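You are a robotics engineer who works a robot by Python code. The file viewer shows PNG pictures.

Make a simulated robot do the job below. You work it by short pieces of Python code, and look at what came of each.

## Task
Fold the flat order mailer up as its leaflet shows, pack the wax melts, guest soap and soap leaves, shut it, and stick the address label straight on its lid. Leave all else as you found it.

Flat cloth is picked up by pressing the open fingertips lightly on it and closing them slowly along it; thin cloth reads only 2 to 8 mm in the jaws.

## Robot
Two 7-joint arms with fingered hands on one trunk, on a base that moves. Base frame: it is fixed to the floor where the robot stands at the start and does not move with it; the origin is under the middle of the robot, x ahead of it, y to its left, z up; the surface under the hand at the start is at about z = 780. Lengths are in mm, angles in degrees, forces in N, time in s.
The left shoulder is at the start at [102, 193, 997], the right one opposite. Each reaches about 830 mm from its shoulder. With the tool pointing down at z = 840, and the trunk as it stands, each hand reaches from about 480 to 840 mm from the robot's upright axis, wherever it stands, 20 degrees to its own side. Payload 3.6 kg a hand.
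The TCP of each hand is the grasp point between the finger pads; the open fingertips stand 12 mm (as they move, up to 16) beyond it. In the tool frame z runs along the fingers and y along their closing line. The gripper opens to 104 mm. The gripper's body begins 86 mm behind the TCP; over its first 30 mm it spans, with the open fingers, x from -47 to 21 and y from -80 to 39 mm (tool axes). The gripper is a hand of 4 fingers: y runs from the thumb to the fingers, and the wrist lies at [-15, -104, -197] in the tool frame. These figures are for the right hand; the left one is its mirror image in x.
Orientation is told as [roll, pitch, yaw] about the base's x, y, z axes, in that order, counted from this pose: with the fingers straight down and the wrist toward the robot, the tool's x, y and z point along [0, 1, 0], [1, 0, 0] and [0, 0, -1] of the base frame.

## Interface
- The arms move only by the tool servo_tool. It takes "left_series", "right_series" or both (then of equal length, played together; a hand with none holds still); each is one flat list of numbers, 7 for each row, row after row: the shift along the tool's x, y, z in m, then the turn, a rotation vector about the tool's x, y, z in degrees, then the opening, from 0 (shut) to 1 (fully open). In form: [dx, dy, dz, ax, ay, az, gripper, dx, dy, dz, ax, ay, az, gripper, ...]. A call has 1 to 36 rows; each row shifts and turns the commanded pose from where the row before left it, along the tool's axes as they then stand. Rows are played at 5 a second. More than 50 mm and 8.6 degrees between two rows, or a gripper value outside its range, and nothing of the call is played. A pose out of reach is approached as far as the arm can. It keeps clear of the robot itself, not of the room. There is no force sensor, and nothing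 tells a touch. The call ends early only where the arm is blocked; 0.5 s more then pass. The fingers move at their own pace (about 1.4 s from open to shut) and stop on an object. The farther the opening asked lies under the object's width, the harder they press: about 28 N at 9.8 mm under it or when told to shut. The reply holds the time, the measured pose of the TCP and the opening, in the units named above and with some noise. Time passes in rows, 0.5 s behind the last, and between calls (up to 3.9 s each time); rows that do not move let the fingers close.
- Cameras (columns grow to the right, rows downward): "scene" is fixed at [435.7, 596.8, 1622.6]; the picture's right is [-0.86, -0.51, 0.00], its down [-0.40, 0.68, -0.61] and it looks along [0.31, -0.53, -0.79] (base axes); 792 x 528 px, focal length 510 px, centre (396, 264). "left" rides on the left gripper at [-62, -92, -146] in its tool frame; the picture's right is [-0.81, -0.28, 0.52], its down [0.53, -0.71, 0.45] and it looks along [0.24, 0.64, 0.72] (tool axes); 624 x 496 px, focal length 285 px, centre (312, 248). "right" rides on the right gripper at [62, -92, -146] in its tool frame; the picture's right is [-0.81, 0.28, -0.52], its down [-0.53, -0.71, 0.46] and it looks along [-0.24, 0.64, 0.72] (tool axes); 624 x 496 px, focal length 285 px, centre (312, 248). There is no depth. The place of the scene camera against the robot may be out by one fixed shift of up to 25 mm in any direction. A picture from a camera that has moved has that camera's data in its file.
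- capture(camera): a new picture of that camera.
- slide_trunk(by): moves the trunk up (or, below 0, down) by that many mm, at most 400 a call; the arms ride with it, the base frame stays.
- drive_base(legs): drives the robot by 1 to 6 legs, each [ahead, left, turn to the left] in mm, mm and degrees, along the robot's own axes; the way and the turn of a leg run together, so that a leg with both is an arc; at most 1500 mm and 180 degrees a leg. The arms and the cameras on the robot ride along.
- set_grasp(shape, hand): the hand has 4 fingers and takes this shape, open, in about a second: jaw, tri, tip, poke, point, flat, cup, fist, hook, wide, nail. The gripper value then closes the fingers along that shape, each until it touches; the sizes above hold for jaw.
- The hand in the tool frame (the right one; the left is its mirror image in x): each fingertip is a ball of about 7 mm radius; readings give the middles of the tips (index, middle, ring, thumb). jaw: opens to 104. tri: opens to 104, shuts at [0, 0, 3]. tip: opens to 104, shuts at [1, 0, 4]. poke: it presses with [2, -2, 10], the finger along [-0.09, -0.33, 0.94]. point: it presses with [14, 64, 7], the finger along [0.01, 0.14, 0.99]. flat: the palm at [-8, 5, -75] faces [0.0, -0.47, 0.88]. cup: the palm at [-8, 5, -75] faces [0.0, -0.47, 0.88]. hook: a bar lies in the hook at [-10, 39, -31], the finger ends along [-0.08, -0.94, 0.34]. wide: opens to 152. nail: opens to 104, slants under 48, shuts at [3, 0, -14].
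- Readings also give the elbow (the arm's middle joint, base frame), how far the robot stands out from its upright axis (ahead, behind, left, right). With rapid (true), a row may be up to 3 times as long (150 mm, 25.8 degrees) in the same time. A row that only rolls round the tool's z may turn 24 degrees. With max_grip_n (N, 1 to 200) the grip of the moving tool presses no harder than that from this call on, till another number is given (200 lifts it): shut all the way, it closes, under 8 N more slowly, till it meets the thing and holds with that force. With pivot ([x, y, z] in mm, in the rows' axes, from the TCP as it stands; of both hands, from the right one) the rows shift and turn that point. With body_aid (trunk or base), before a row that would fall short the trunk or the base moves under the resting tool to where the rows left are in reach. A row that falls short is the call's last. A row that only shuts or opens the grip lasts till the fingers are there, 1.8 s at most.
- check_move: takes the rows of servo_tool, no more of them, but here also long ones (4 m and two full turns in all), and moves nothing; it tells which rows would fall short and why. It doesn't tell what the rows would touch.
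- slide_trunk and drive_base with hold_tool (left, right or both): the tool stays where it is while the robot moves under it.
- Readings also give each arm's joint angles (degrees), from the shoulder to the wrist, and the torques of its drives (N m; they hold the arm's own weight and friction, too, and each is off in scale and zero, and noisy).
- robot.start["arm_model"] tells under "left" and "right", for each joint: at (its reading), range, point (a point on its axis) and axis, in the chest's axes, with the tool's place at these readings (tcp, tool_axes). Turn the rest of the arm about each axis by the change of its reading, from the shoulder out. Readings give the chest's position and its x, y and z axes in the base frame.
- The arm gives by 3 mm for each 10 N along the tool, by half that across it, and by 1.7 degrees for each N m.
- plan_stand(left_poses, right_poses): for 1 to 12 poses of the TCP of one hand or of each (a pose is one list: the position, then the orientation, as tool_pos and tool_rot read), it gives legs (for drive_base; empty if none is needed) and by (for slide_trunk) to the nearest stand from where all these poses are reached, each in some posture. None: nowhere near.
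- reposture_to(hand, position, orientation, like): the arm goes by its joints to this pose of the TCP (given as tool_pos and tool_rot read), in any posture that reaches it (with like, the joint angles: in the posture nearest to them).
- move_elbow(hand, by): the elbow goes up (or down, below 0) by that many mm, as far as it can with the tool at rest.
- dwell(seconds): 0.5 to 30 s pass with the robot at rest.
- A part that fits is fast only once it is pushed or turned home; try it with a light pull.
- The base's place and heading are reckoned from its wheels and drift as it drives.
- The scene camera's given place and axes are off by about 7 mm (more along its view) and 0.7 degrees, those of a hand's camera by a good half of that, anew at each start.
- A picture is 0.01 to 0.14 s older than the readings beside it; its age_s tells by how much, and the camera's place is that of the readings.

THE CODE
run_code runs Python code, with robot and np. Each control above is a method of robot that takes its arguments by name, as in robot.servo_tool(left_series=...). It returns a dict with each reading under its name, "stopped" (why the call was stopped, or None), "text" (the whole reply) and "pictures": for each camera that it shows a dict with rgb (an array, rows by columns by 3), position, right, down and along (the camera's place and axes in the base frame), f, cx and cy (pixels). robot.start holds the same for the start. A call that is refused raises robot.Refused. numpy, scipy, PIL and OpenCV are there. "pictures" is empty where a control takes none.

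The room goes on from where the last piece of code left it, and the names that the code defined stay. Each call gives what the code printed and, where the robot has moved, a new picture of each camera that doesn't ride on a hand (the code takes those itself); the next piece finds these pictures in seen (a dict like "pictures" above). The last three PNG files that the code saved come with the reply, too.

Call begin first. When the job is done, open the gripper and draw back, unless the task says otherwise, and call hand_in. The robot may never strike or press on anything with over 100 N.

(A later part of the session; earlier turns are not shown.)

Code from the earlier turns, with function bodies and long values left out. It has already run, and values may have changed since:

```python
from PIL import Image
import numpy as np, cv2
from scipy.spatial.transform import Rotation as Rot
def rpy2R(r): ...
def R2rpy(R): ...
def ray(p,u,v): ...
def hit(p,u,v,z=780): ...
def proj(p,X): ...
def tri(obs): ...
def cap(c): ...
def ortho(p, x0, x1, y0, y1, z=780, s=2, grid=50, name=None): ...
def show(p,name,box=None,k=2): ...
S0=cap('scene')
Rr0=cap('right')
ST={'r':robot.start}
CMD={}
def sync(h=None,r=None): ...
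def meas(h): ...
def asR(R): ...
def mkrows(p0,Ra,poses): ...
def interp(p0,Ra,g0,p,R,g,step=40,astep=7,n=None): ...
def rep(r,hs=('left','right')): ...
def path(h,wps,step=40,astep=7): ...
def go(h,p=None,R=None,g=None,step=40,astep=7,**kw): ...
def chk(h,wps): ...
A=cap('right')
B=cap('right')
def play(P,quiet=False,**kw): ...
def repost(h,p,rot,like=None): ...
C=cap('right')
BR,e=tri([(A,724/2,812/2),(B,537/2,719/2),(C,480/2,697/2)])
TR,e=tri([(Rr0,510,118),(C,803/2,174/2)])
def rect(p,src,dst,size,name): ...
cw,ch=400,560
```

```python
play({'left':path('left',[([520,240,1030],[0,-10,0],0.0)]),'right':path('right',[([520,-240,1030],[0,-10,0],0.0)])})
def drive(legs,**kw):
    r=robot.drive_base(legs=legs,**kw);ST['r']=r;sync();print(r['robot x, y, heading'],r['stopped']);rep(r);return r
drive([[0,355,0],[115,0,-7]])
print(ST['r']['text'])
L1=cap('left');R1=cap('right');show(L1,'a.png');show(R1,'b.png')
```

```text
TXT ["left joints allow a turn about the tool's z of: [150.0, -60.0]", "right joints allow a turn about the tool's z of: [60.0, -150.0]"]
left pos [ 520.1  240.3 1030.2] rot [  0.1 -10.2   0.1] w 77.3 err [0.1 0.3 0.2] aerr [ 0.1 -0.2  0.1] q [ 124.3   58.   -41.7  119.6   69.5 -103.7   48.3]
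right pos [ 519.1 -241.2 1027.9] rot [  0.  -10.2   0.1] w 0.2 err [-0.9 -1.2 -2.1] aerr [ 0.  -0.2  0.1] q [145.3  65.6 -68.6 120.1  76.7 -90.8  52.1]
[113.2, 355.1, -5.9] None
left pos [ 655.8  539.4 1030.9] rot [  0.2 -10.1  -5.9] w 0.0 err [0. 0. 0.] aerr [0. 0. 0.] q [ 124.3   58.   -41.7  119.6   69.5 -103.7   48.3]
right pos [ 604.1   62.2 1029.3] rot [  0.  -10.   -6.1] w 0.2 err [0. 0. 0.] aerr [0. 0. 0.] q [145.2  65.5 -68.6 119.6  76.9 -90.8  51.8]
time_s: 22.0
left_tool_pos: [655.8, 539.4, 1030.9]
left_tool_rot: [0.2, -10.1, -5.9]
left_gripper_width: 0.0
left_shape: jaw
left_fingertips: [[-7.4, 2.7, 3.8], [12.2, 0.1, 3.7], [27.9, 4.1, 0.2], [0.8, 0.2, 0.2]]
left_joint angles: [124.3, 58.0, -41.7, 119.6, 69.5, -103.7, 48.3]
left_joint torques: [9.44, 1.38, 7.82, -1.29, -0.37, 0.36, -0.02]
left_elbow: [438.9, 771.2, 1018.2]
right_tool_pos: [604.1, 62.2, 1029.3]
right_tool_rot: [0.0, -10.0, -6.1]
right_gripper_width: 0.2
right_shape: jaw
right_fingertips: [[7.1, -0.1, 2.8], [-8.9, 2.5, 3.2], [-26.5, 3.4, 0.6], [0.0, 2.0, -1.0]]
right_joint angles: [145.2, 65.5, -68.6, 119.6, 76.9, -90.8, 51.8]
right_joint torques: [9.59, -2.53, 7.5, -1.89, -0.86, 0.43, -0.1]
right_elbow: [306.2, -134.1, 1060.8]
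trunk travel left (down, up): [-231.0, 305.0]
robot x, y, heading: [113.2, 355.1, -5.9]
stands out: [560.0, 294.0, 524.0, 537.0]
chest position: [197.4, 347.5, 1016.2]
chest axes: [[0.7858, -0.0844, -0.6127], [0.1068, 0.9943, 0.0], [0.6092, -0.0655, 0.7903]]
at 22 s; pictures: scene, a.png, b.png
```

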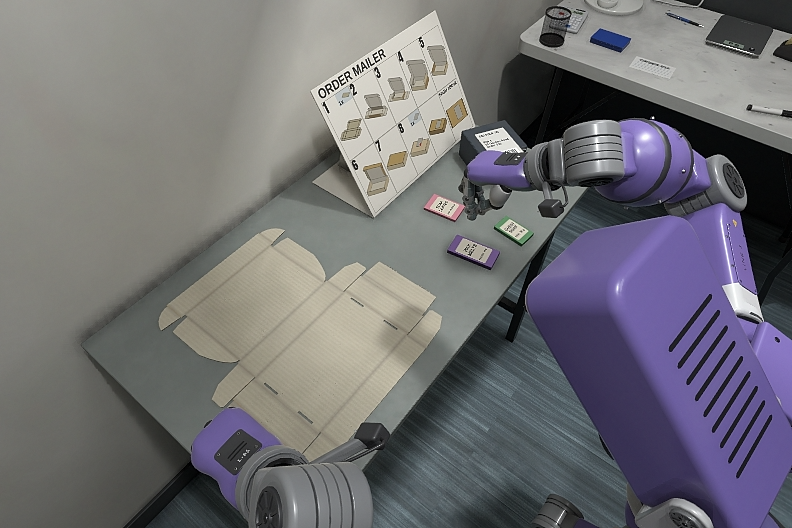

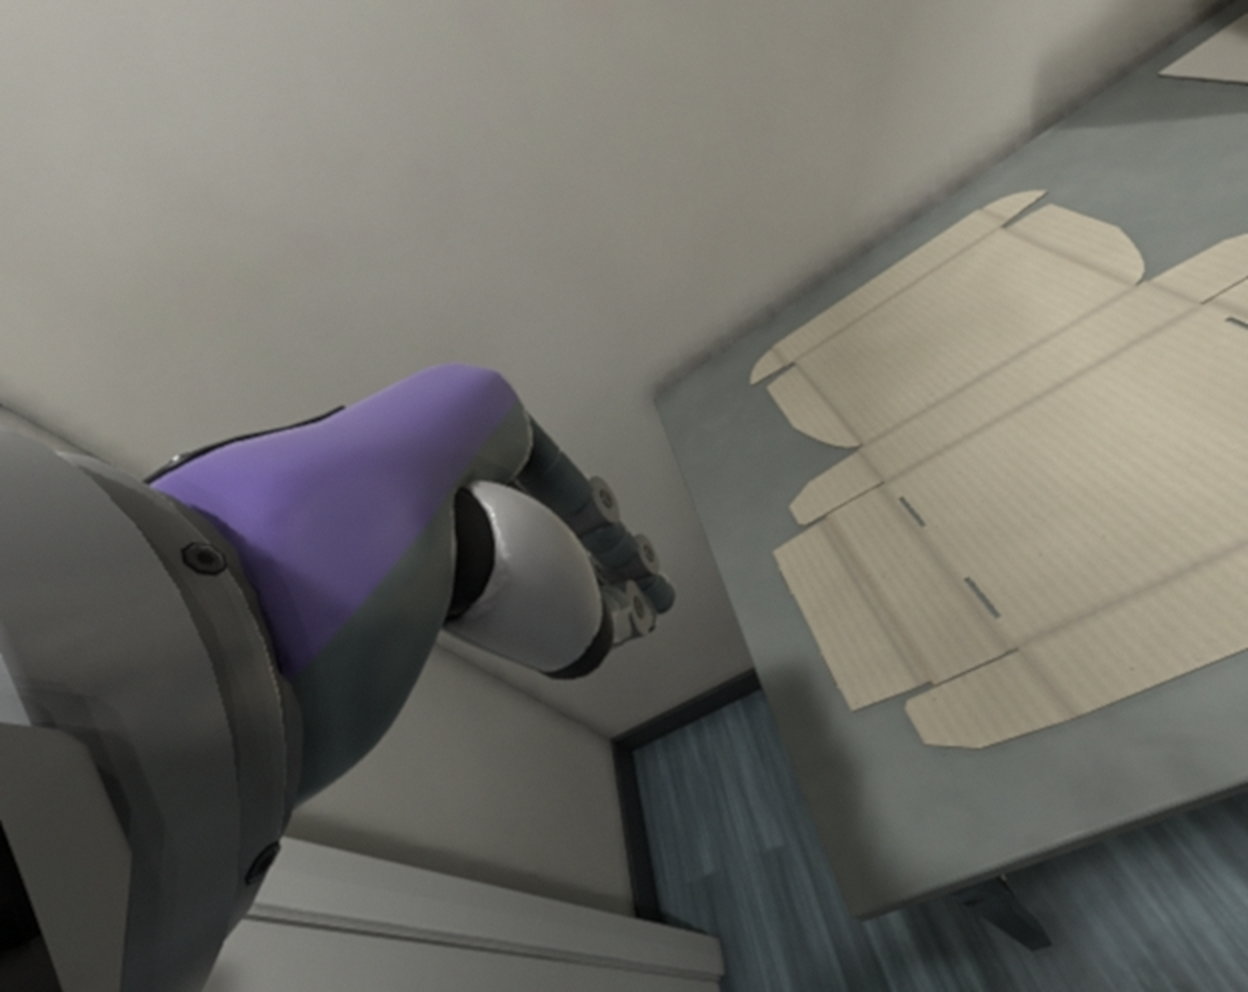

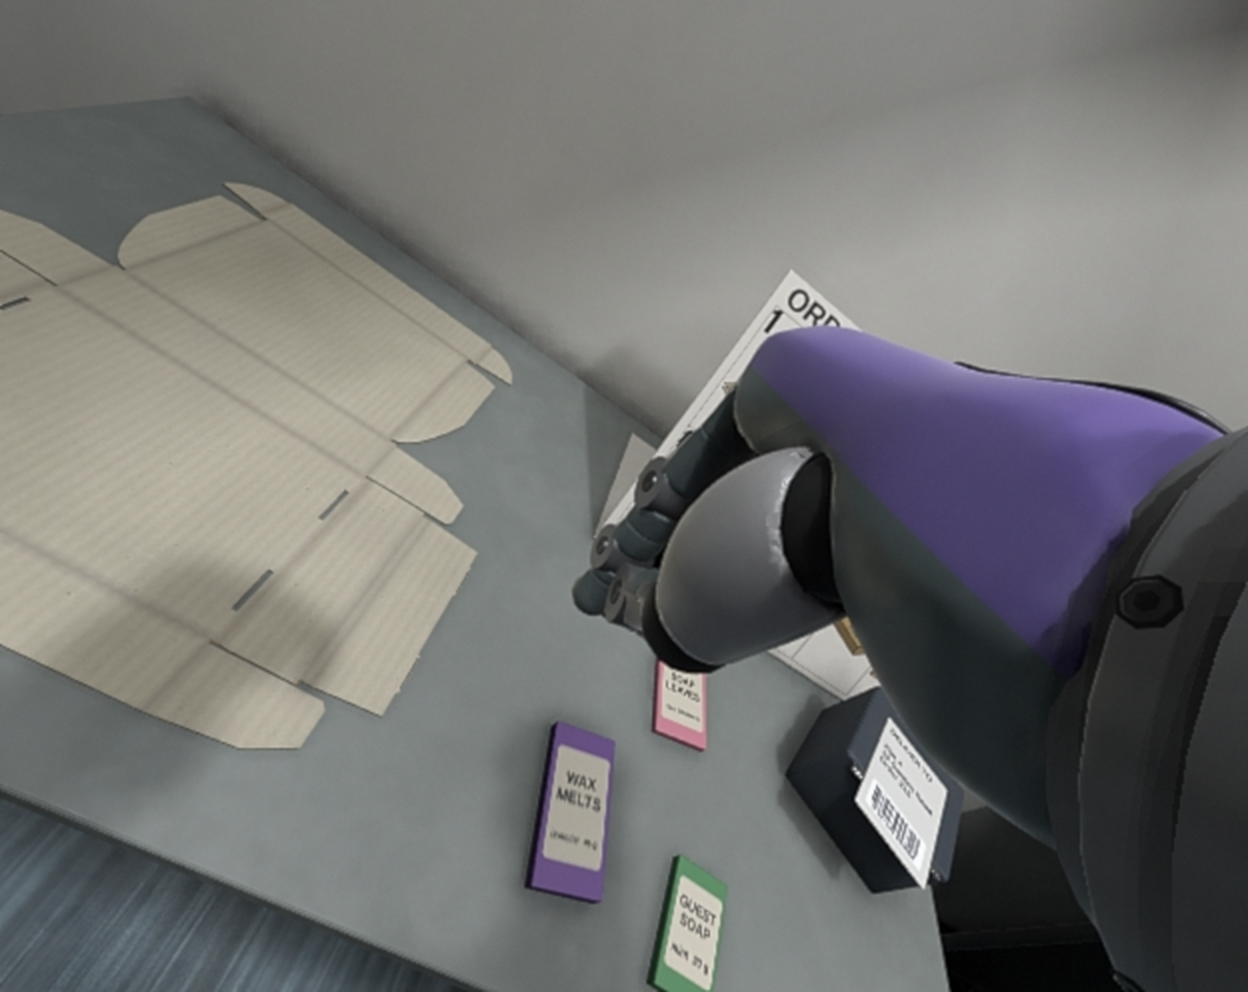

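```python
import time;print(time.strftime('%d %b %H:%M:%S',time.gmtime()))
V={'left':[],'right':[]}
def capt(h):
    r=robot.capture(camera=h);p=r['pictures'][h]
    return p
def grab():
    robot.dwell(seconds=0.5)
    for h in V: V[h].append(capt(h))
grab()
L=[([740,440,960],[0,0,-6]),([760,420,930],[-15,5,-30]),([820,470,900],[-25,0,-50]),([700,380,900],[0,-10,15]),([720,400,1050],[-10,10,-10])]
Rr=[([700,100,960],[0,0,-6]),([720,120,930],[15,5,20]),([780,70,900],[25,0,40]),([680,150,900],[0,-10,-25]),([680,120,1050],[10,10,0])]
for l,r_ in zip(L,Rr):
    play({'left':path('left',[l]),'right':path('right',[r_])},quiet=True);grab()
rep(ST['r'])
ims=[np.hstack([ortho(p,560,1130,0,560,z=785,s=.55,grid=0) for p in V[h]]) for h in V]
Image.fromarray(np.vstack(ims)).save('a.png')
```

```text
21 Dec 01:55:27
TXT ["left joints allow a turn about the tool's z of: [110.0, -110.0]", "right joints allow a turn about the tool's z of: [120.0, -110.0]"]
TXT ["left joints allow a turn about the tool's z of: [70.0, -110.0]", "right joints allow a turn about the tool's z of: [120.0, -60.0]"]
TXT ['right hand out of reach, approached as far as the arm can: row 4 (row 4: the arm is stretched; short by 9.0 mm and 2.0 degrees)', "left joints allow a turn about the tool's z of: [0.0, -100.0]", "right joints allow a turn about the tool's z of: [0.0, 0.0]"]
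left pos [818.9 469.1 899.7] rot [-25.2   0.  -50.2] w 0.0 err [-1.1 -0.9 -0.3] aerr [-0.1  0.2 -0.2] q [129.4  17.9 -43.1  14.   87.1 -92.9 -38. ]
right pos [772.7  73.9 903.6] rot [23.9  0.5 37.7] w 0.2 err [-7.3  3.9  3.6] aerr [-1.2 -0.3 -2.3] q [132.3  19.9 -59.6  11.7 101.4 -92.5 -40.6]
Traceback (most recent call last):
  File "code11", line 14, in <module>
    play({'left':path('left',[l]),'right':path('right',[r_])},quiet=True);grab()
    ~~~~^^^^^^^^^^^^^^^^^^^^^^^^^^^^^^^^^^^^^^^^^^^^^^^^^^^^^^^^^^^^^^^^^
  File "code7", line 18, in play
    raise RuntimeError('move ended early: %s %s'%(r['stopped'],bad))
RuntimeError: move ended early: None ['right hand out of reach, approached as far as the arm can: row 4 (row 4: the arm is stretched; short by 9.0 mm and 2.0 degrees)']
at 28 s; pictures: scene
```

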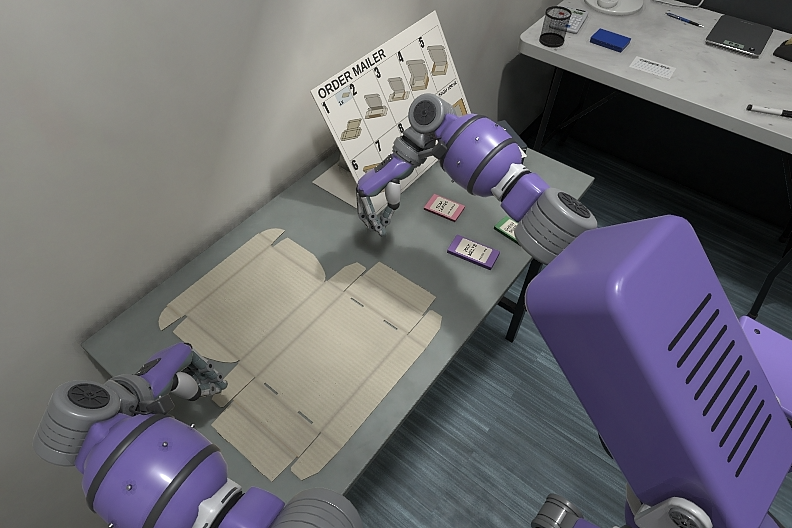

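```python
import re
def play(P,quiet=False,**kw):
    n=max(len(v) for v in P.values())
    P={h:list(v)+[v[-1]]*(n-len(v)) for h,v in P.items()}
    for i in range(0,n,36):
        a={}
        for h,v in P.items():
            a[h+'_series']=[float(x) for row in mkrows(CMD[h][0],CMD[h][1],v[i:i+36]) for x in row]
        r=robot.servo_tool(**a,**kw);ST['r']=r
        for h,v in P.items():
            p,R,g=v[i:i+36][-1];CMD[h]=[np.array(p,float),R,g]
        extra=[l for l in r['text'].split('\n') if not l.startswith(('time_s','left_','right_','trunk travel','robot x','stands out','chest ')) and 'joints allow' not in l]
        bad=[l for l in extra if 'out of reach' in l or 'short' in l or 'block' in l]
        if extra: print('TXT',extra)
        if r['stopped'] or bad:
            rep(r,P.keys())
            for h in P: sync(h)
            raise RuntimeError('move ended early: %s'%(r['stopped'],))
    if not quiet: rep(r,P.keys())
    return r
grab()
for l,r_ in zip(L[3:],Rr[3:]):
    play({'left':path('left',[l]),'right':path('right',[r_])},quiet=True);grab()
rep(ST['r'])
ims=[np.hstack([ortho(p,560,1130,0,560,z=785,s=.5,grid=0) for p in V[h]]) for h in V]
Image.fromarray(np.vstack(ims)).save('a.png')
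```

```text
left pos [ 719.8  397.7 1046.2] rot [ -9.8   9.7 -10.3] w 0.0 err [-0.2 -2.3 -3.8] aerr [ 0.1 -0.3 -0.3] q [ 138.1   29.1  -57.3   78.9   77.4 -103.6   46.5]
right pos [ 681.1  119.6 1048.6] rot [10.3 10.3  0.3] w 0.2 err [ 1.1 -0.4 -1.4] aerr [0.3 0.3 0.2] q [ 141.6   39.8  -63.    80.2   86.  -100.1   38.7]
at 34 s; pictures: scene, a.png
```

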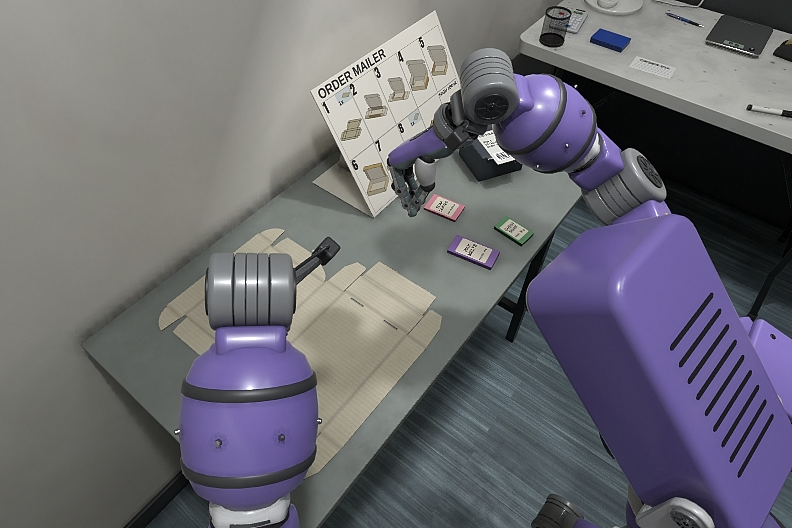

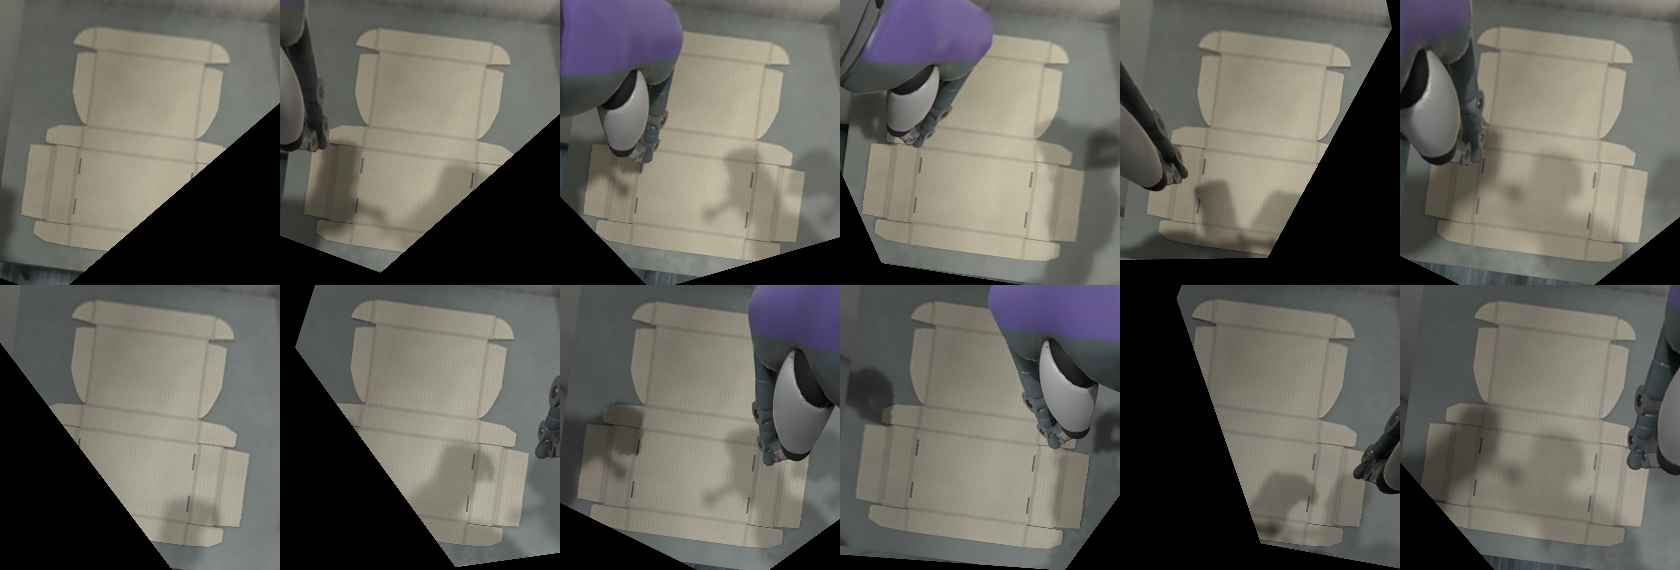

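```python
from scipy.optimize import least_squares
S1=S0
views=[('left',p) for p in V['left']]+[('right',p) for p in V['right']]+[('scene',S0)]
X0,X1,Y0,Y1,sc=560,1130,0,560,2
def chroma(p,z=785):
    im=ortho(p,X0,X1,Y0,Y1,z=z,s=sc,grid=0).astype(np.float32)
    c=(im[...,0]-im[...,2])/(im.sum(-1)+10)
    return cv2.GaussianBlur(c,(0,0),1.5),im
O=[chroma(p) for h,p in views]
feats=[]
for ref in [0,6,3]:
    c,im=O[ref]
    m=cv2.erode((im.sum(-1)>120).astype(np.uint8),np.ones((45,45)))
    near=cv2.dilate((c>np.percentile(c,85)).astype(np.uint8),np.ones((25,25)))
    pts=cv2.goodFeaturesToTrack(c,40,0.05,40,mask=m*near,blockSize=11)
    for q in pts[:,0].astype(int):
        if all(np.linalg.norm(q-f[1])>35 for f in feats) and 60<q[0]<c.shape[1]-60 and 60<q[1]<c.shape[0]-60: feats.append((ref,q))
obs=[];w=22;sw=30
for k,(ref,q) in enumerate(feats):
    T=O[ref][0][q[1]-w:q[1]+w+1,q[0]-w:q[0]+w+1]
    for i,(c,im) in enumerate(O):
        S=c[q[1]-w-sw:q[1]+w+sw+1,q[0]-w-sw:q[0]+w+sw+1]
        M=cv2.matchTemplate(S,T,cv2.TM_CCOEFF_NORMED);_,mx,_,l=cv2.minMaxLoc(M)
        if mx>.9 and 0<l[0]<2*sw and 0<l[1]<2*sw:
            sp=lambda a,b,c_:0.5*(a-c_)/(a-2*b+c_)
            du=l[0]-sw+sp(*M[l[1],l[0]-1:l[0]+2]);dv=l[1]-sw+sp(*M[l[1]-1:l[1]+2,l[0]])
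            X=[X1-(q[1]+dv+.5)/sc,Y1-(q[0]+du+.5)/sc,785]
            obs.append((k,i,*proj(views[i][1],X)))
obs=np.array(obs);cnt=np.bincount(obs[:,0].astype(int),minlength=len(feats));obs=obs[cnt[obs[:,0].astype(int)]>=4]
print(len(feats),len(obs),cnt)
def corr(p,c):
    Rm=np.stack([p['right'],p['down'],p['along']],1).astype(float)
    u,s_,vt=np.linalg.svd(Rm);Rm=u@vt
    q=dict(p);q['position']=np.array(p['position'])+Rm@c[:3];R2=Rm@Rot.from_rotvec(c[3:6],degrees=True).as_matrix()
    q['right'],q['down'],q['along']=R2.T;return q
idx={'left':0,'right':1,'scene':2}
def res(x):
    C=x[:18].reshape(3,6);z=x[18];P=np.c_[x[19:].reshape(-1,2),np.full(len(feats),z)]
    out=[]
    for i,(h,p) in enumerate(views):
        o=obs[obs[:,1]==i]
        if len(o): out.append(((proj(corr(p,C[idx[h]]),P[o[:,0].astype(int)])-o[:,2:])/0.5).ravel())
    out.append((C/np.array([[4,4,4,.45,.45,.45]]*2+[[30,30,30,2,2,2]])).ravel())
    out.append((x[19:]-x0[19:])/100)
    return np.concatenate(out)
x0=np.r_[np.zeros(18),785,np.array([[X1-q[1]/sc,Y1-q[0]/sc] for _,q in feats]).ravel()]
sol=least_squares(res,x0,loss='soft_l1')
CAL={h:sol.x[:18].reshape(3,6)[i] for h,i in idx.items()}
with np.printoptions(precision=2): print(CAL,'z',sol.x[18],'rms',np.median(np.abs(sol.fun[:2*len(obs)]))*.5,np.sqrt(np.diag(np.linalg.inv(sol.jac.T@sol.jac)))[:19])
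```

```text
45 244 [ 8 10  6  9  8  9  7 10  2  5  6  8  9  4  6  4  6  1  1  7  1  6  6  9  8  8  1  9  7  8  7 10  5  1 10  5  1  2  1  1  9  1  9  1  6]
{'left': array([ -3.52,  -3.82, -10.92,  -0.28,  -0.26,   0.06]), 'right': array([ 4.57,  4.78,  4.04, -0.21, -0.55, -0.22]), 'scene': array([  4.24,  19.71, -16.3 ,   0.35,   0.19,   0.07])} z 779.807763996734 rms 0.40815970444998584 [0.52 0.77 0.55 0.08 0.07 0.06 0.38 0.76 0.53 0.07 0.06 0.06 5.72 7.43 2.29 0.43 0.32 0.18 0.63]
at 34 s; pictures: none, as the robot has not moved
```

```python
def cap(c):
    r=robot.capture(camera=c); return corr(r['pictures'][c],CAL[c])
VC=[corr(p,CAL[h]) for h,p in views]
def orthoF(p,F,x0,x1,y0,y1,z=0,s=2,grid=20,name=None):
    # F=(origin,Rz) frame; up=+x, left=+y
    q=dict(p);o,Rf=F
    q['position']=Rf.T@(np.array(p['position'])-o)
    for k in ['right','down','along']: q[k]=Rf.T@np.array(p[k])
    return ortho(q,x0,x1,y0,y1,z=z,s=s,grid=grid,name=name)
P=sol.x[19:].reshape(-1,2)
st=np.stack([ortho(p,560,1130,0,560,z=780,s=2.2,grid=0) for p in [VC[i] for i in [0,1,2,3,5,6,7,8,9,11]]]).astype(np.float32)
st[st.sum(-1)<30]=np.nan
ch=(st[...,0]-st[...,2])/st.sum(-1)
st[(ch<-0.06)]=np.nan
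med=np.nan_to_num(np.nanmedian(st,0)).astype(np.uint8)
Image.fromarray(med).save('a.png')
```

```text
code14:16: RuntimeWarning: All-NaN slice encountered
  med=np.nan_to_num(np.nanmedian(st,0)).astype(np.uint8)
at 34 s; pictures: a.png
```

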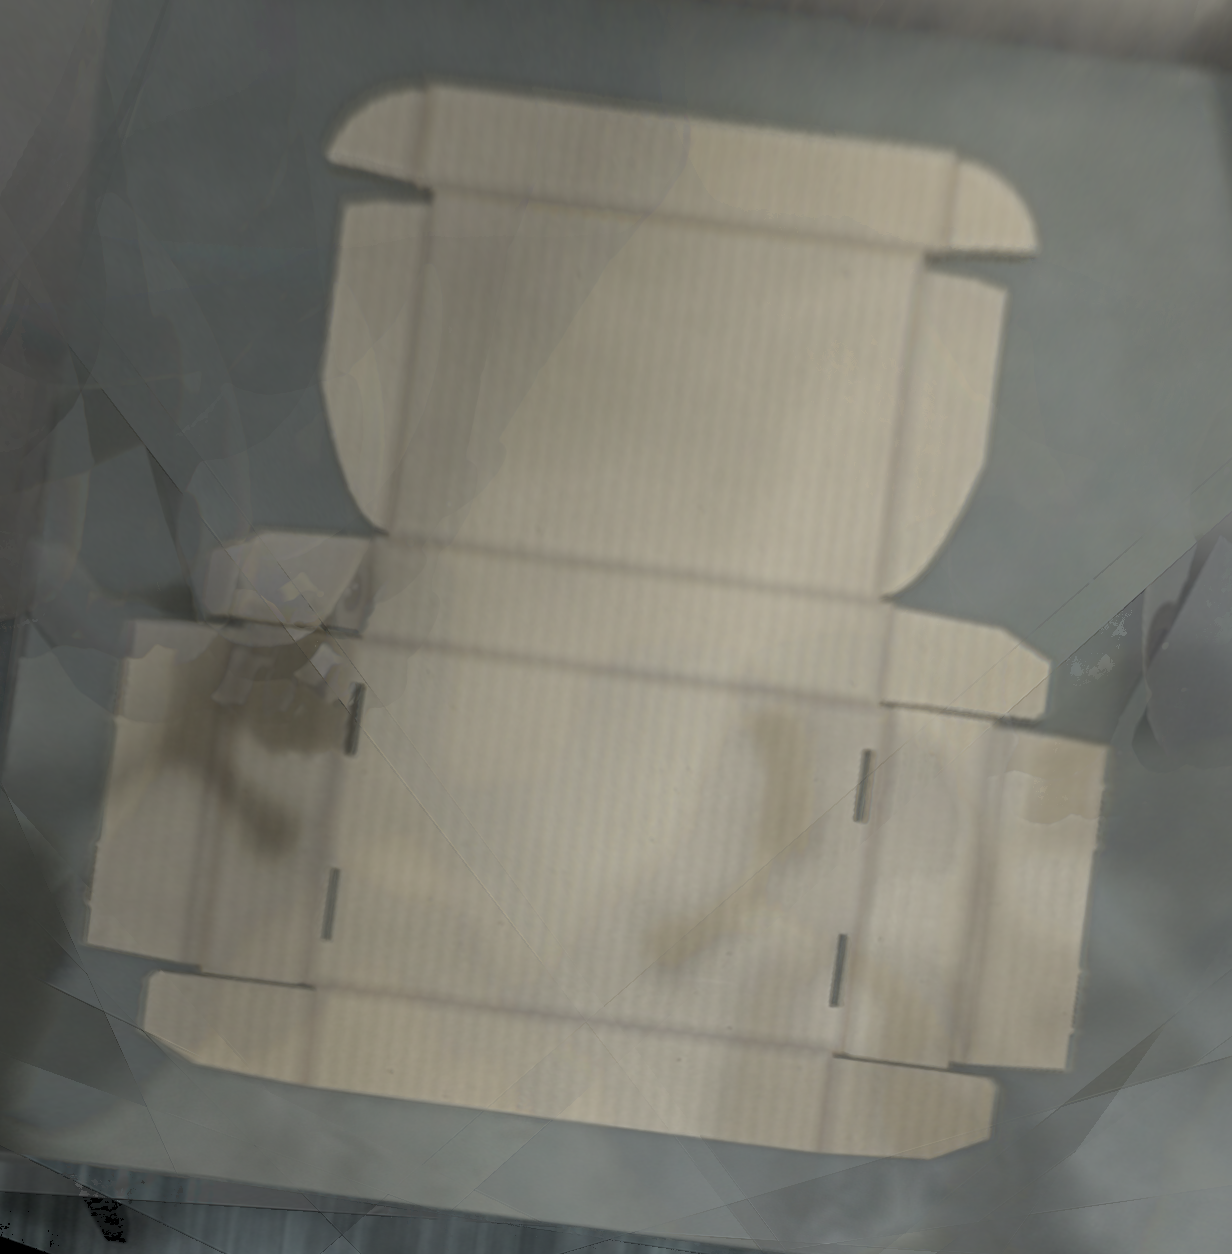

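```python
def Rz(a): return Rot.from_euler('z',a,degrees=True).as_matrix()
def Ry(a): return Rot.from_euler('y',a,degrees=True).as_matrix()
def Rx(a): return Rot.from_euler('x',a,degrees=True).as_matrix()
F=(np.array([746.1,288.7,779.]),Rz(-7.5))
orthoF(VC[7],F,-140,350,-245,0,z=1,s=3,grid=20,name='a.png');
orthoF(VC[3],F,-140,140,-245,245,z=1,s=3,grid=20,name='b.png');
```

```text
at 34 s; pictures: a.png, b.png
```

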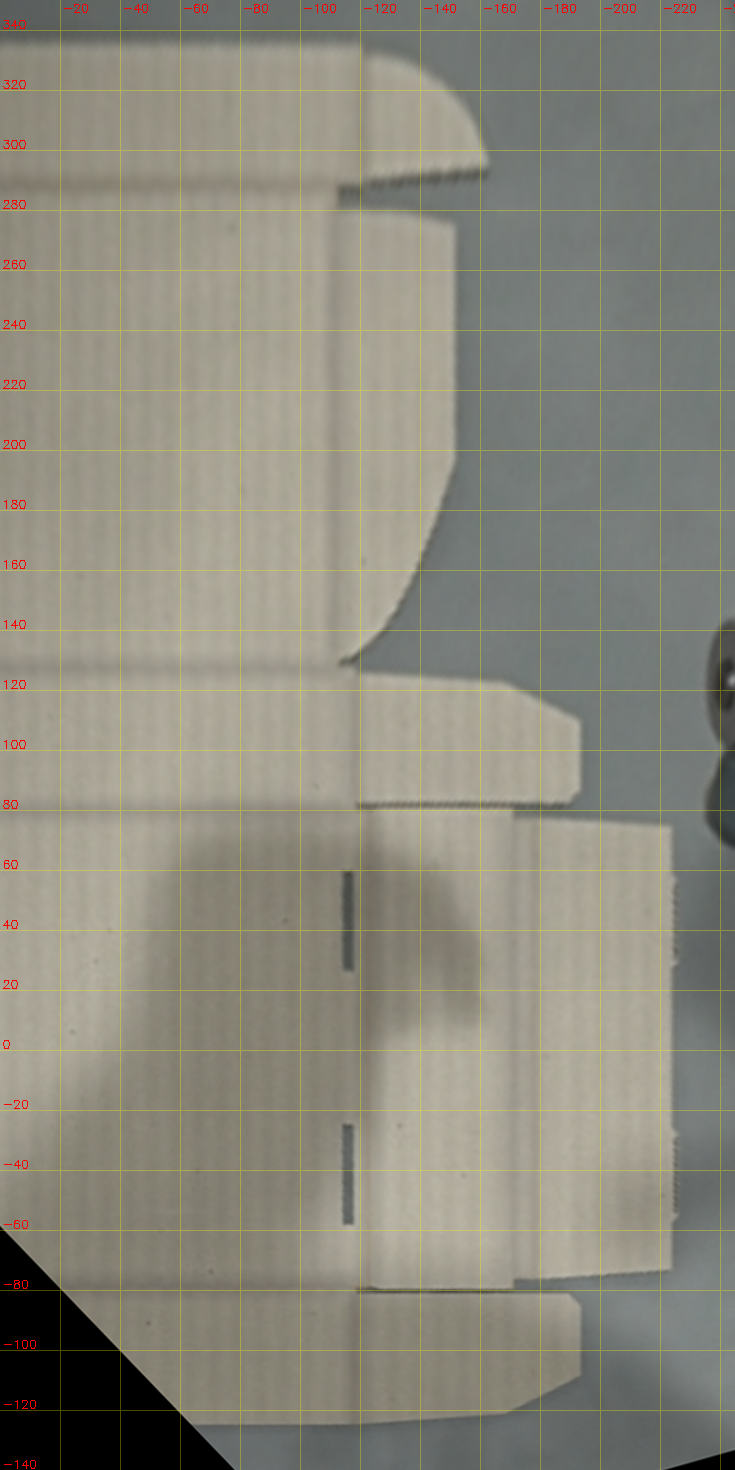

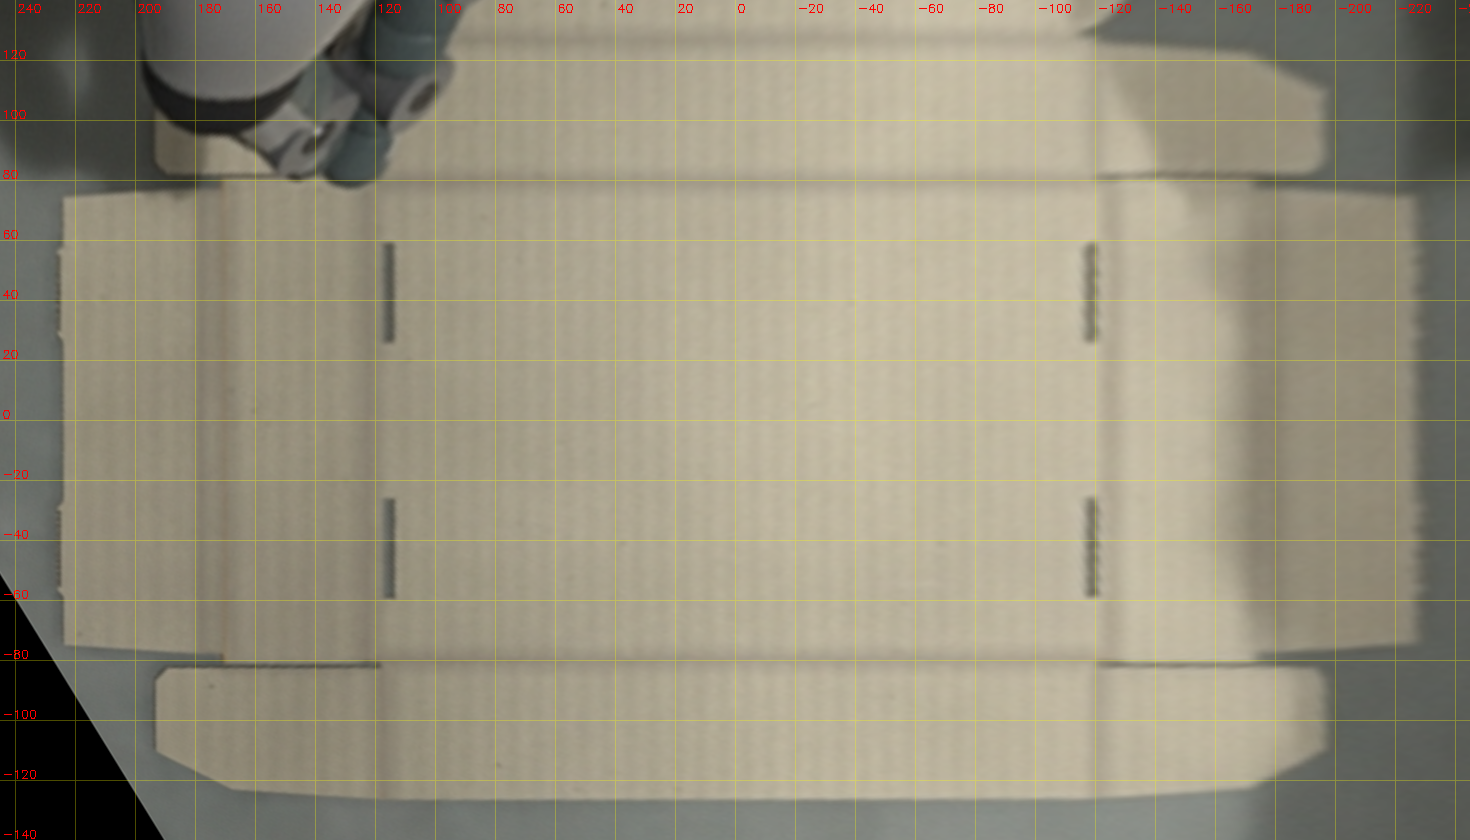

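```python
def W(p): return F[0]+F[1]@np.asarray(p,float)
def WR(r): return F[1]@asR(r)
def Bx(p): return F[1].T@(np.asarray(p,float)-F[0])
def shape(h,s):
    r=robot.set_grasp(shape=s,hand=h);ST['r']=r;CMD[h][2]=1.0;return r
def tips(h,box=True):
    p,R=meas(h);T=p+np.array(ST['r'][h+'_fingertips'])@R.T
    return np.array([Bx(t) for t in T]) if box else T
play({'left':path('left',[(W([-30,130,130]),WR([-35,-10,-35]))]),'right':path('right',[(W([-60,-90,170]),WR([0,0,0]))])})
ims=[]
def setg(h,g,**kw):
    p,R,_=CMD[h];return play({h:[(p,R,g)]},quiet=True,**kw)
for s,g in [('jaw',0.4),('nail',0.46),('nail',0.0),('tip',0.0),('poke',1),('point',1)]:
    shape('right',s);setg('right',g);robot.dwell(seconds=.5)
    p=cap('left');u,v=proj(p,CMD['right'][0]+[0,0,50]).astype(int)
    print(s,g,ST['r']['right_gripper_width'],ST['r']['right_fingertips'],u,v)
    ims.append(np.array(Image.fromarray(p['rgb']).crop((u-130,v-130,u+130,v+130)).resize((520,520),Image.LANCZOS)))
Image.fromarray(np.vstack([np.hstack(ims[:3]),np.hstack(ims[3:])])).save('a.png')
```

```text
left pos [734.1 422.7 909. ] rot [-34.8 -10.1 -42.2] w 0.0 err [0.8 1.2 0. ] aerr [ 0.1 -0.2  0.3] q [102.4  41.8 -37.2  81.1 101.  -75.6   1.6]
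right pos [673.5 206.6 950.3] rot [ 0.   0.2 -7.2] w 0.2 err [-1.4 -0.7  1.3] aerr [0.  0.2 0.3] q [135.1  35.5 -70.9 106.1  66.9 -97.6  65.9]
jaw 0.4 41.2 [[5.6, 27.0, 3.6], [-11.2, 29.0, 4.0], [-27.3, 29.5, -0.1], [-0.4, -28.8, 3.8]] 500 103
nail 0.46 45.7 [[0.6, 29.8, -13.2], [-8.2, -3.7, -47.0], [-25.0, -7.3, -55.0], [1.3, -29.9, -13.9]] 500 103
nail 0.0 22.1 [[4.3, 8.4, -12.8], [-9.1, -3.1, -46.9], [-25.0, -7.3, -55.0], [1.9, -30.3, -15.2]] 500 103
tip 0.0 0.0 [[1.8, 4.9, 3.1], [-8.8, -4.0, -47.2], [-25.1, -7.2, -55.5], [-0.4, -7.7, 3.9]] 500 103
poke 1 0.0 [[3.2, -1.8, 3.7], [-9.3, -3.8, -47.1], [-24.8, -8.1, -54.8], [6.7, -4.2, -40.0]] 500 103
point 1 0.0 [[13.0, 59.7, 2.9], [-9.9, -7.8, -57.1], [-25.3, -10.2, -62.3], [18.0, 31.2, -26.9]] 500 103
at 60 s; pictures: scene, a.png
```

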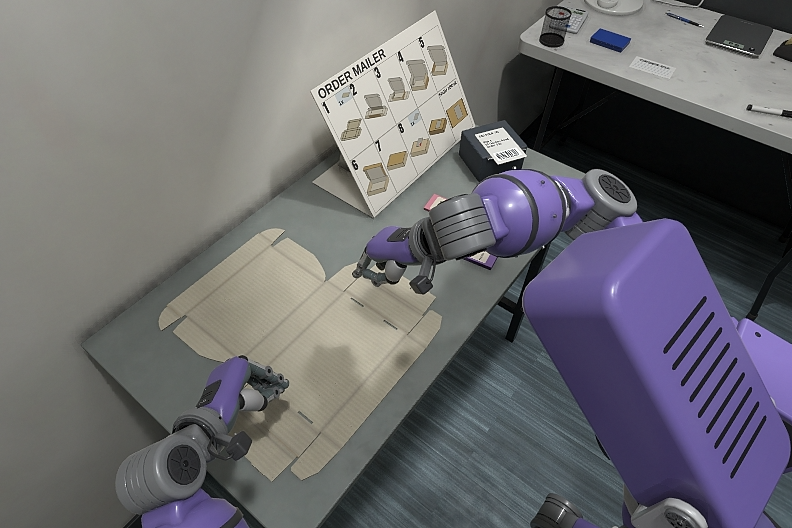

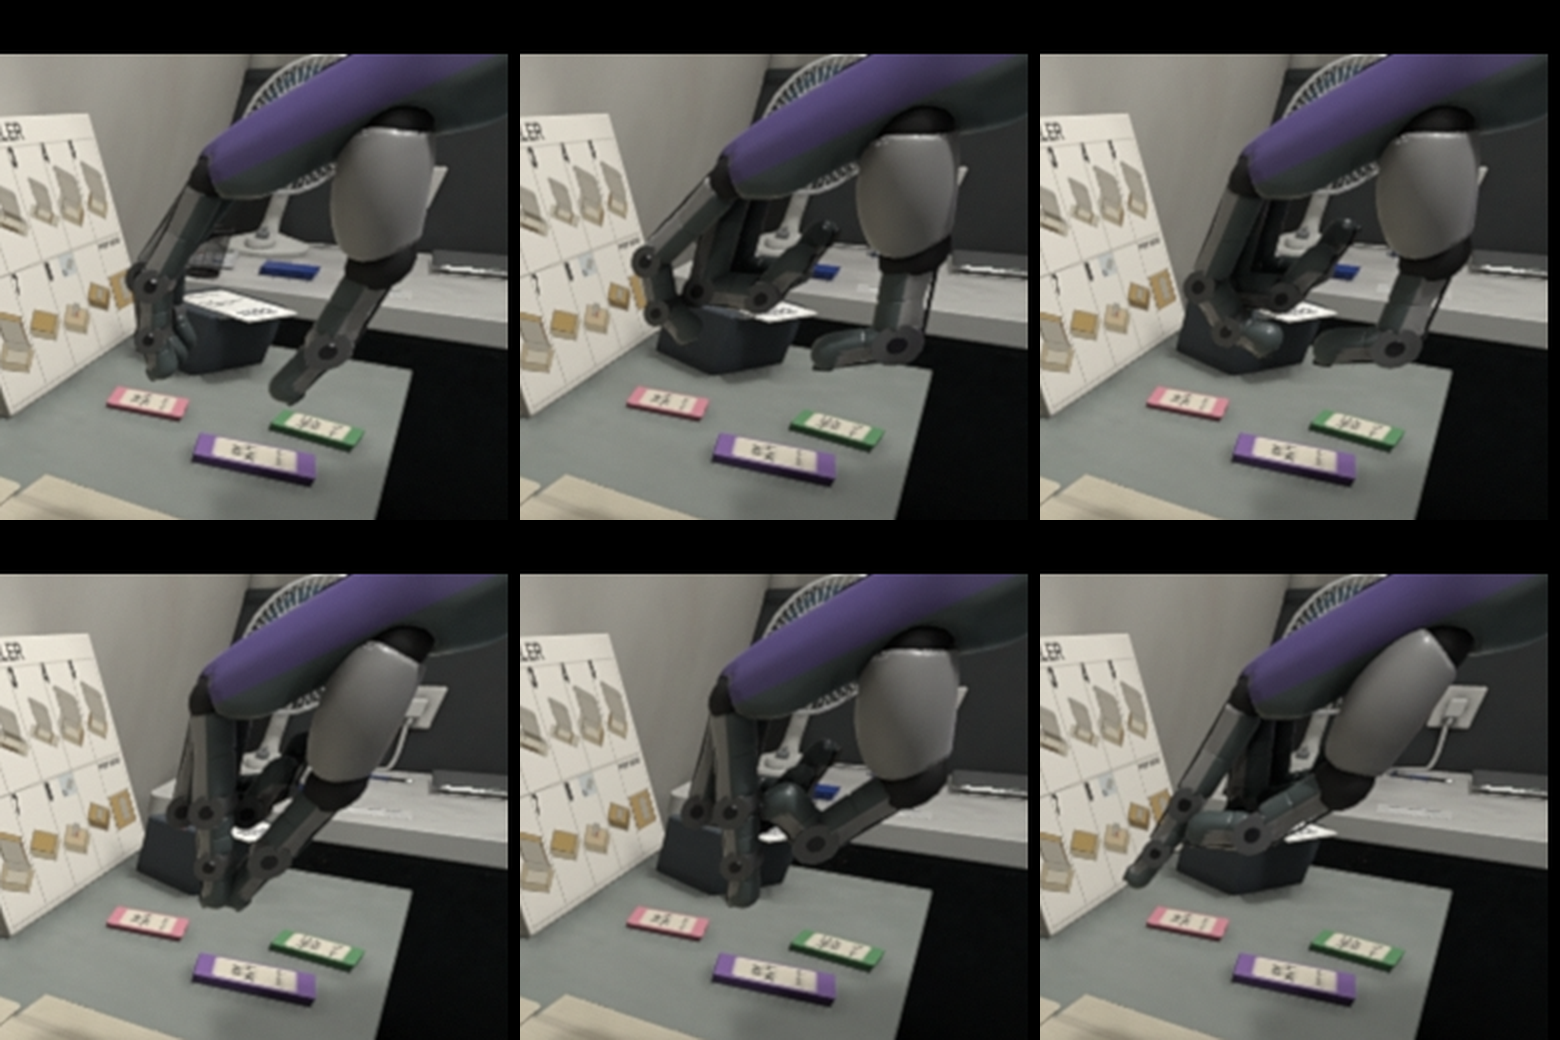

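```python
shape('left','poke')
play({'left':path('left',[(W([-30,90,60]),WR([-10,-10,-10]))]),'right':path('right',[(W([-100,-130,120]),WR([10,-10,0]))])})
def tq(h): return np.array(ST['r'][h+'_joint torques'])
def probe(h,zs,i=0):
    p,R,g=CMD[h];b=Bx(p)
    for z in zs:
        go(h,W([b[0],b[1],z]),step=10,quiet=True)
        print(z,'err',F[1].T@(meas(h)[0]-CMD[h][0]),'tip',tips(h)[i],'loc',ST['r'][h+'_fingertips'][i],'tq',tq(h))
probe('left',[25,20,18,16,14,12,11,10])
```

```text
left pos [729.9 383.6 838.3] rot [-10.1 -10.4 -17.2] w 0.0 err [ 1.8  1.8 -0.7] aerr [-0.2 -0.4  0.3] q [102.2  43.  -54.3 112.   48.8 -73.4  50.5]
right pos [629.9 173.4 900.8] rot [ 9.9 -9.6 -7.4] w 0.0 err [-0.1  0.5  1.8] aerr [-0.   0.4  0.1] q [125.6  55.9 -70.4 130.3  57.6 -82.9  76.6]
25 err [ 2.7  0.8 -1.6] tip [-27.1  86.6  20.9] loc [-3.6, 0.5, 3.3] tq [11.6  3.7  9.4  1.1 -0.3  0.6  0. ]
20 err [ 1.9  0.2 -1.4] tip [-27.9  86.   16.1] loc [-3.6, 0.5, 3.3] tq [12.2  2.8 10.3  1.4 -0.3  0.5  0. ]
18 err [ 1.8 -0.  -0.4] tip [-28.   85.8  15.1] loc [-3.6, 0.5, 3.3] tq [11.3  3.1  9.5  1.4 -0.3  0.5  0. ]
16 err [ 2.6  0.3 -0.4] tip [-27.2  86.1  13.1] loc [-3.6, 0.5, 3.3] tq [12.1  2.5 10.1  1.5 -0.2  0.5  0. ]
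14 err [ 1.  -0.3  0.3] tip [-28.7  85.5  11.8] loc [-3.6, 0.5, 3.3] tq [12.   4.1  9.8  1.5 -0.3  0.4  0.1]
12 err [ 0.5 -1.2  0.3] tip [-29.3  84.6   9.8] loc [-3.6, 0.5, 3.3] tq [11.1  3.1  9.4  1.2 -0.2  0.4  0. ]
11 err [ 1.  -0.5  1.5] tip [-28.   86.8   9.6] loc [-1.9, 0.9, 3.5] tq [10.7  3.5  7.4  0.8 -0.1  0.1 -0.1]
10 err [ 1.1 -0.4  2.5] tip [-28.   86.9   9.6] loc [-1.9, 0.9, 3.5] tq [ 9.2  5.8  7.5  0.8 -0.  -0.2 -0.1]
at 68 s; pictures: scene
```

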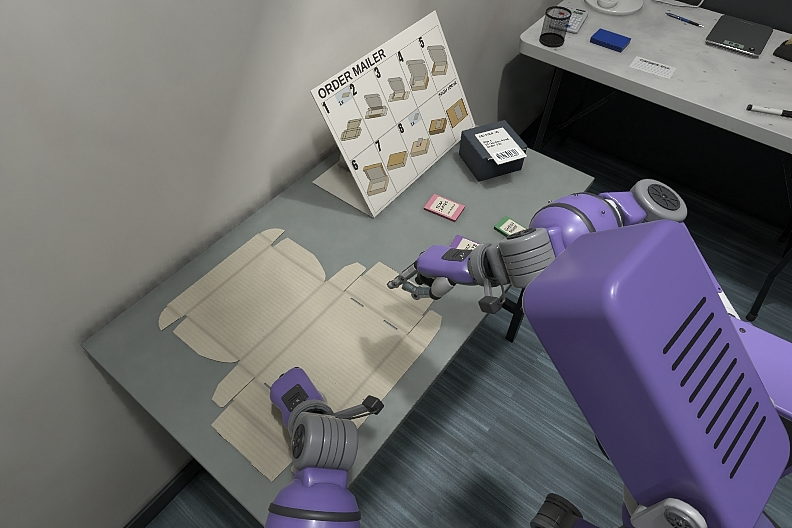

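```python
F=(np.array([746.1,288.7,780.]),Rz(-7.5))
go('left',W([-30,90,60]),quiet=True)
play({'left':path('left',[(W([-20,140,90]),WR([-40,-10,-35]))]),'right':path('right',[(W([-70,-70,130]),WR([0,0,0]))])})
def sideview(p,h,s=3.2):
    tp,R=meas(h)
    Rf=np.stack([-R[:,2],R[:,1],R[:,0]],1)  # up=-z_tool, left=+y_tool
    return orthoF(p,(tp,Rf),-20,130,-90,80,z=0,s=s,grid=20)
ims=[]
for s,g in [('nail',0.46),('nail',0.25),('nail',0.0),('jaw',0.0),('jaw',1.0),('poke',1)]:
    if ST['r']['right_shape']!=s: shape('right',s)
    setg('right',g);ST['r']=robot.dwell(seconds=1.)
    p=cap('left')
    print(s,g,ST['r']['right_gripper_width'],ST['r']['right_fingertips'])
    ims.append(sideview(p,'right'))
Image.fromarray(np.vstack([np.hstack(ims[:3]),np.hstack(ims[3:])])).save('a.png')
```

```text
left pos [745.7 429.6 871.5] rot [-39.6 -10.2 -42.5] w 0.0 err [ 1.2 -0.5  1.5] aerr [ 0.2 -0.4  0.1] q [ 99.8  40.6 -38.6  73.4 106.3 -74.4  -6.3]
right pos [668.7 227.4 909.1] rot [-0.1  0.1 -7.2] w 0.0 err [ 1.1 -1.  -0.9] aerr [-0.1  0.1  0.3] q [131.8  34.2 -74.  110.   63.1 -96.1  71.4]
nail 0.46 48.2 [[0.9, 32.0, -14.4], [-9.6, -3.8, -46.9], [-25.3, -6.9, -55.2], [1.2, -31.7, -13.9]]
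nail 0.25 26.8 [[1.7, 20.5, -14.7], [-8.9, -3.7, -47.3], [-25.3, -6.9, -55.2], [1.7, -21.2, -14.8]]
nail 0.0 0.0 [[5.3, 2.6, -13.8], [-8.3, -2.6, -55.6], [-24.8, -6.1, -62.9], [2.2, -5.8, -15.3]]
jaw 0.0 0.0 [[6.1, -0.5, 2.9], [-12.5, 1.2, 3.3], [-27.4, 2.3, 0.0], [-2.1, 1.9, -0.1]]
jaw 1.0 98.5 [[5.5, 58.3, 3.0], [-11.2, 58.5, 4.3], [-28.7, 59.5, -0.3], [-0.4, -59.3, 2.0]]
poke 1 0.0 [[3.0, 0.1, 3.3], [-8.4, -3.2, -47.0], [-24.3, -6.9, -55.3], [7.1, -3.5, -41.0]]
at 95 s; pictures: scene, a.png
```

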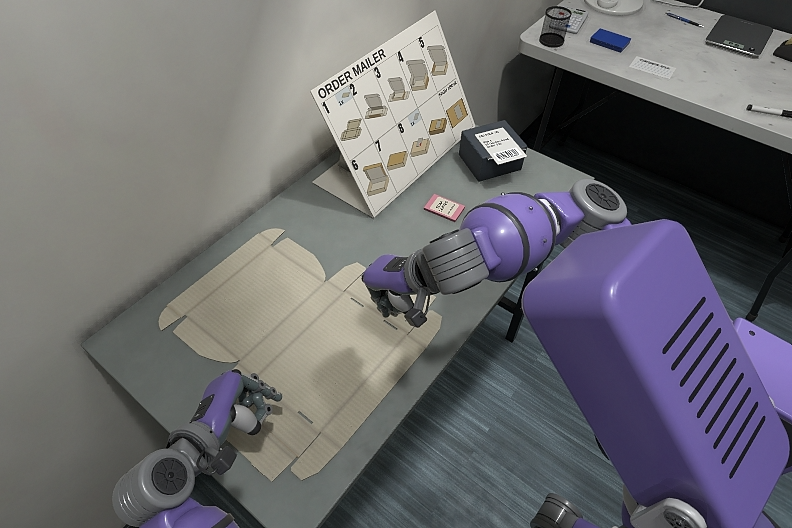

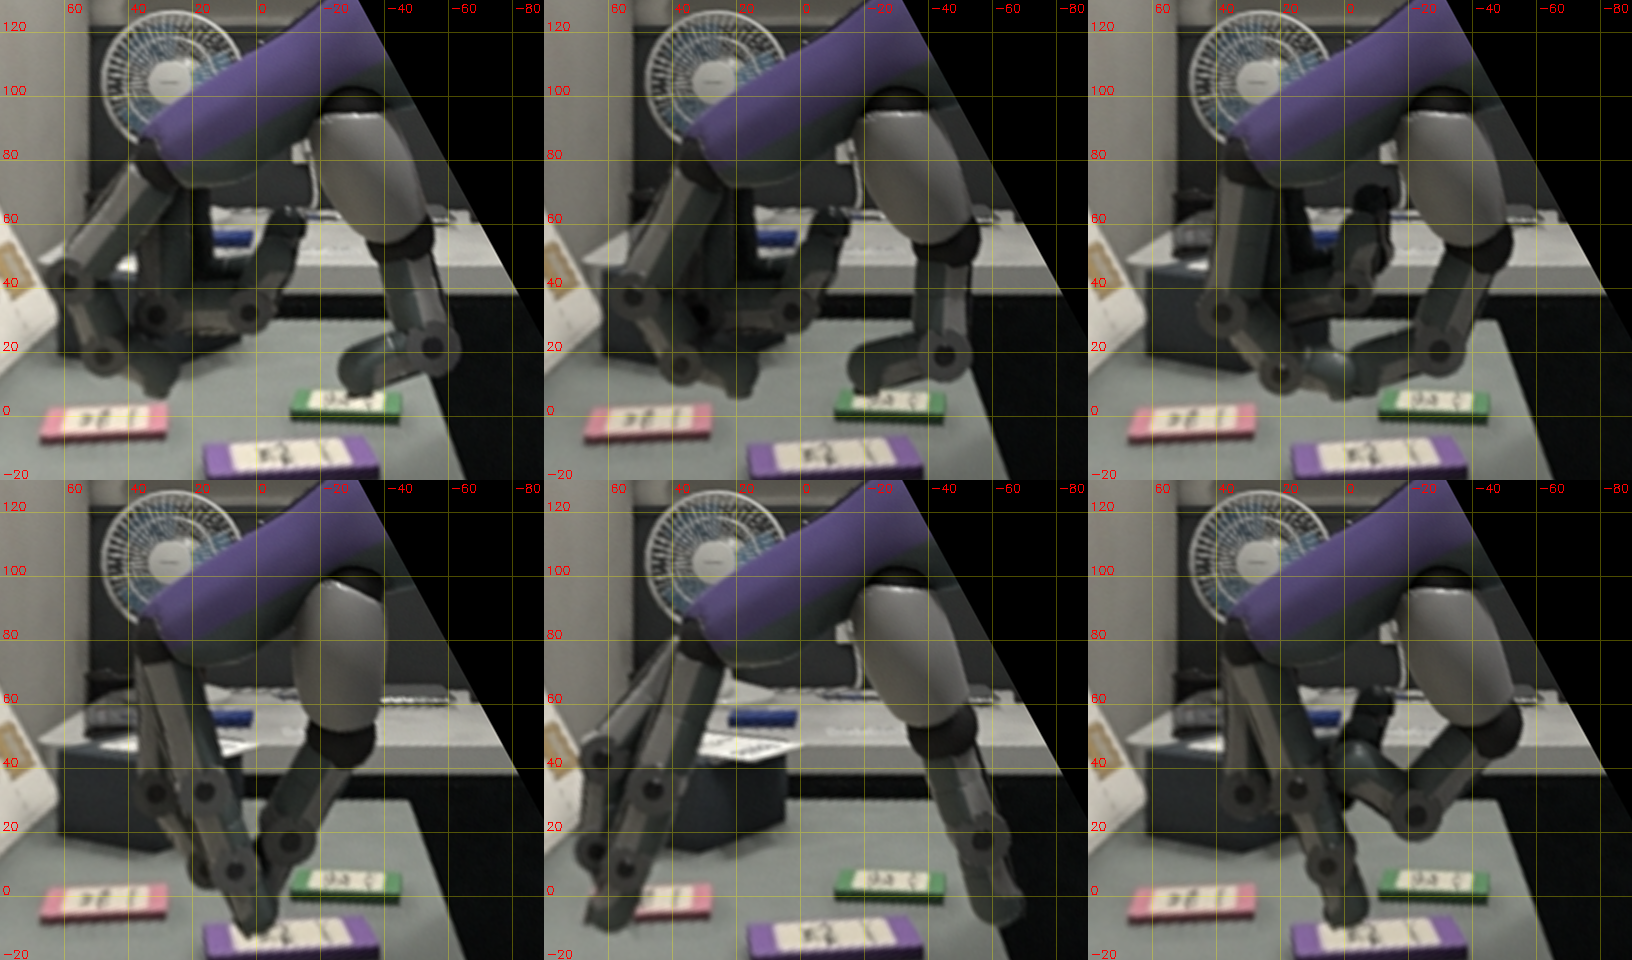

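```python
def TP(P,rot,t):
    R=WR(rot);return (W(P)-R@np.asarray(t,float),R)
POKE={'left':np.array([-3,0.3,3.3]),'right':np.array([3,0.1,3.3])}
shape('right','nail');setg('right',0.46);ST['r']=robot.dwell(seconds=1.)
TH=np.array(ST['r']['right_fingertips'][3]);print(TH)
rl=[-15,-10,-10];rr=[0,-6,0]
play({'left':path('left',[TP([-50,85,40],rl,POKE['left'])]),'right':path('right',[TP([-142,-60,30],rr,TH)])})
go('left',*TP([-50,85,12],rl,POKE['left']),step=10,quiet=True)
go('left',*TP([-50,85,6.5],rl,POKE['left']),step=3)
print(tips('left')[0])
go('right',*TP([-142,-60,14],rr,TH),step=10,quiet=True)
for z in [11,9.5,8,7]:
    go('right',*TP([-142,-60,z],rr,TH),quiet=True);print(z,tips('right')[[3,0]].ravel(),ST['r']['right_fingertips'][3],tq('right'))
show(cap('right'),'a.png',(150,200,450,440),3)
```

```text
[  1.3 -31.5 -14.1]
left pos [710.6 384.4 821.1] rot [-14.9 -10.3 -17.4] w 0.0 err [ 2.5  1.1 -1.2] aerr [ 0.  -0.3  0.1] q [ 98.1  47.1 -54.  115.7  50.4 -67.8  53. ]
right pos [628.8 240.6 796.2] rot [ 0.  -5.7 -7.2] w 47.8 err [-1.  -1.6 -3.1] aerr [0.  0.3 0.3] q [119.9  37.3 -84.  126.4  42.4 -93.3  86.6]
left pos [710.5 384.9 791.8] rot [-14.9 -10.5 -17.5] w 0.0 err [2.4 1.6 3. ] aerr [-0.1 -0.5  0. ] q [ 93.9  47.5 -54.9 115.4  46.6 -64.1  53. ]
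[-46.9  87.8   9.1]
11 [-140.8  -62.2    9.1  -78.7  -62.5   15.8] [1.3, -31.5, -14.1] [12.4  0.8  8.5  1.9 -1.1  0.1 -0. ]
9.5 [-141.8  -61.     7.7  -79.6  -61.2   14.4] [1.3, -31.5, -14.1] [12.3  1.   8.2  1.8 -1.1  0.  -0.1]
8 [-141.3  -61.8    8.   -79.1  -62.2   14.7] [1.3, -31.5, -14.1] [12.2  1.   7.7  2.3 -0.9  0.  -0.1]
7 [-141.4  -61.8    7.9  -79.3  -62.1   14.6] [1.3, -31.5, -14.1] [10.8  0.9  6.8  2.1 -0.8  0.1 -0.1]
at 105 s; pictures: scene, a.png
```

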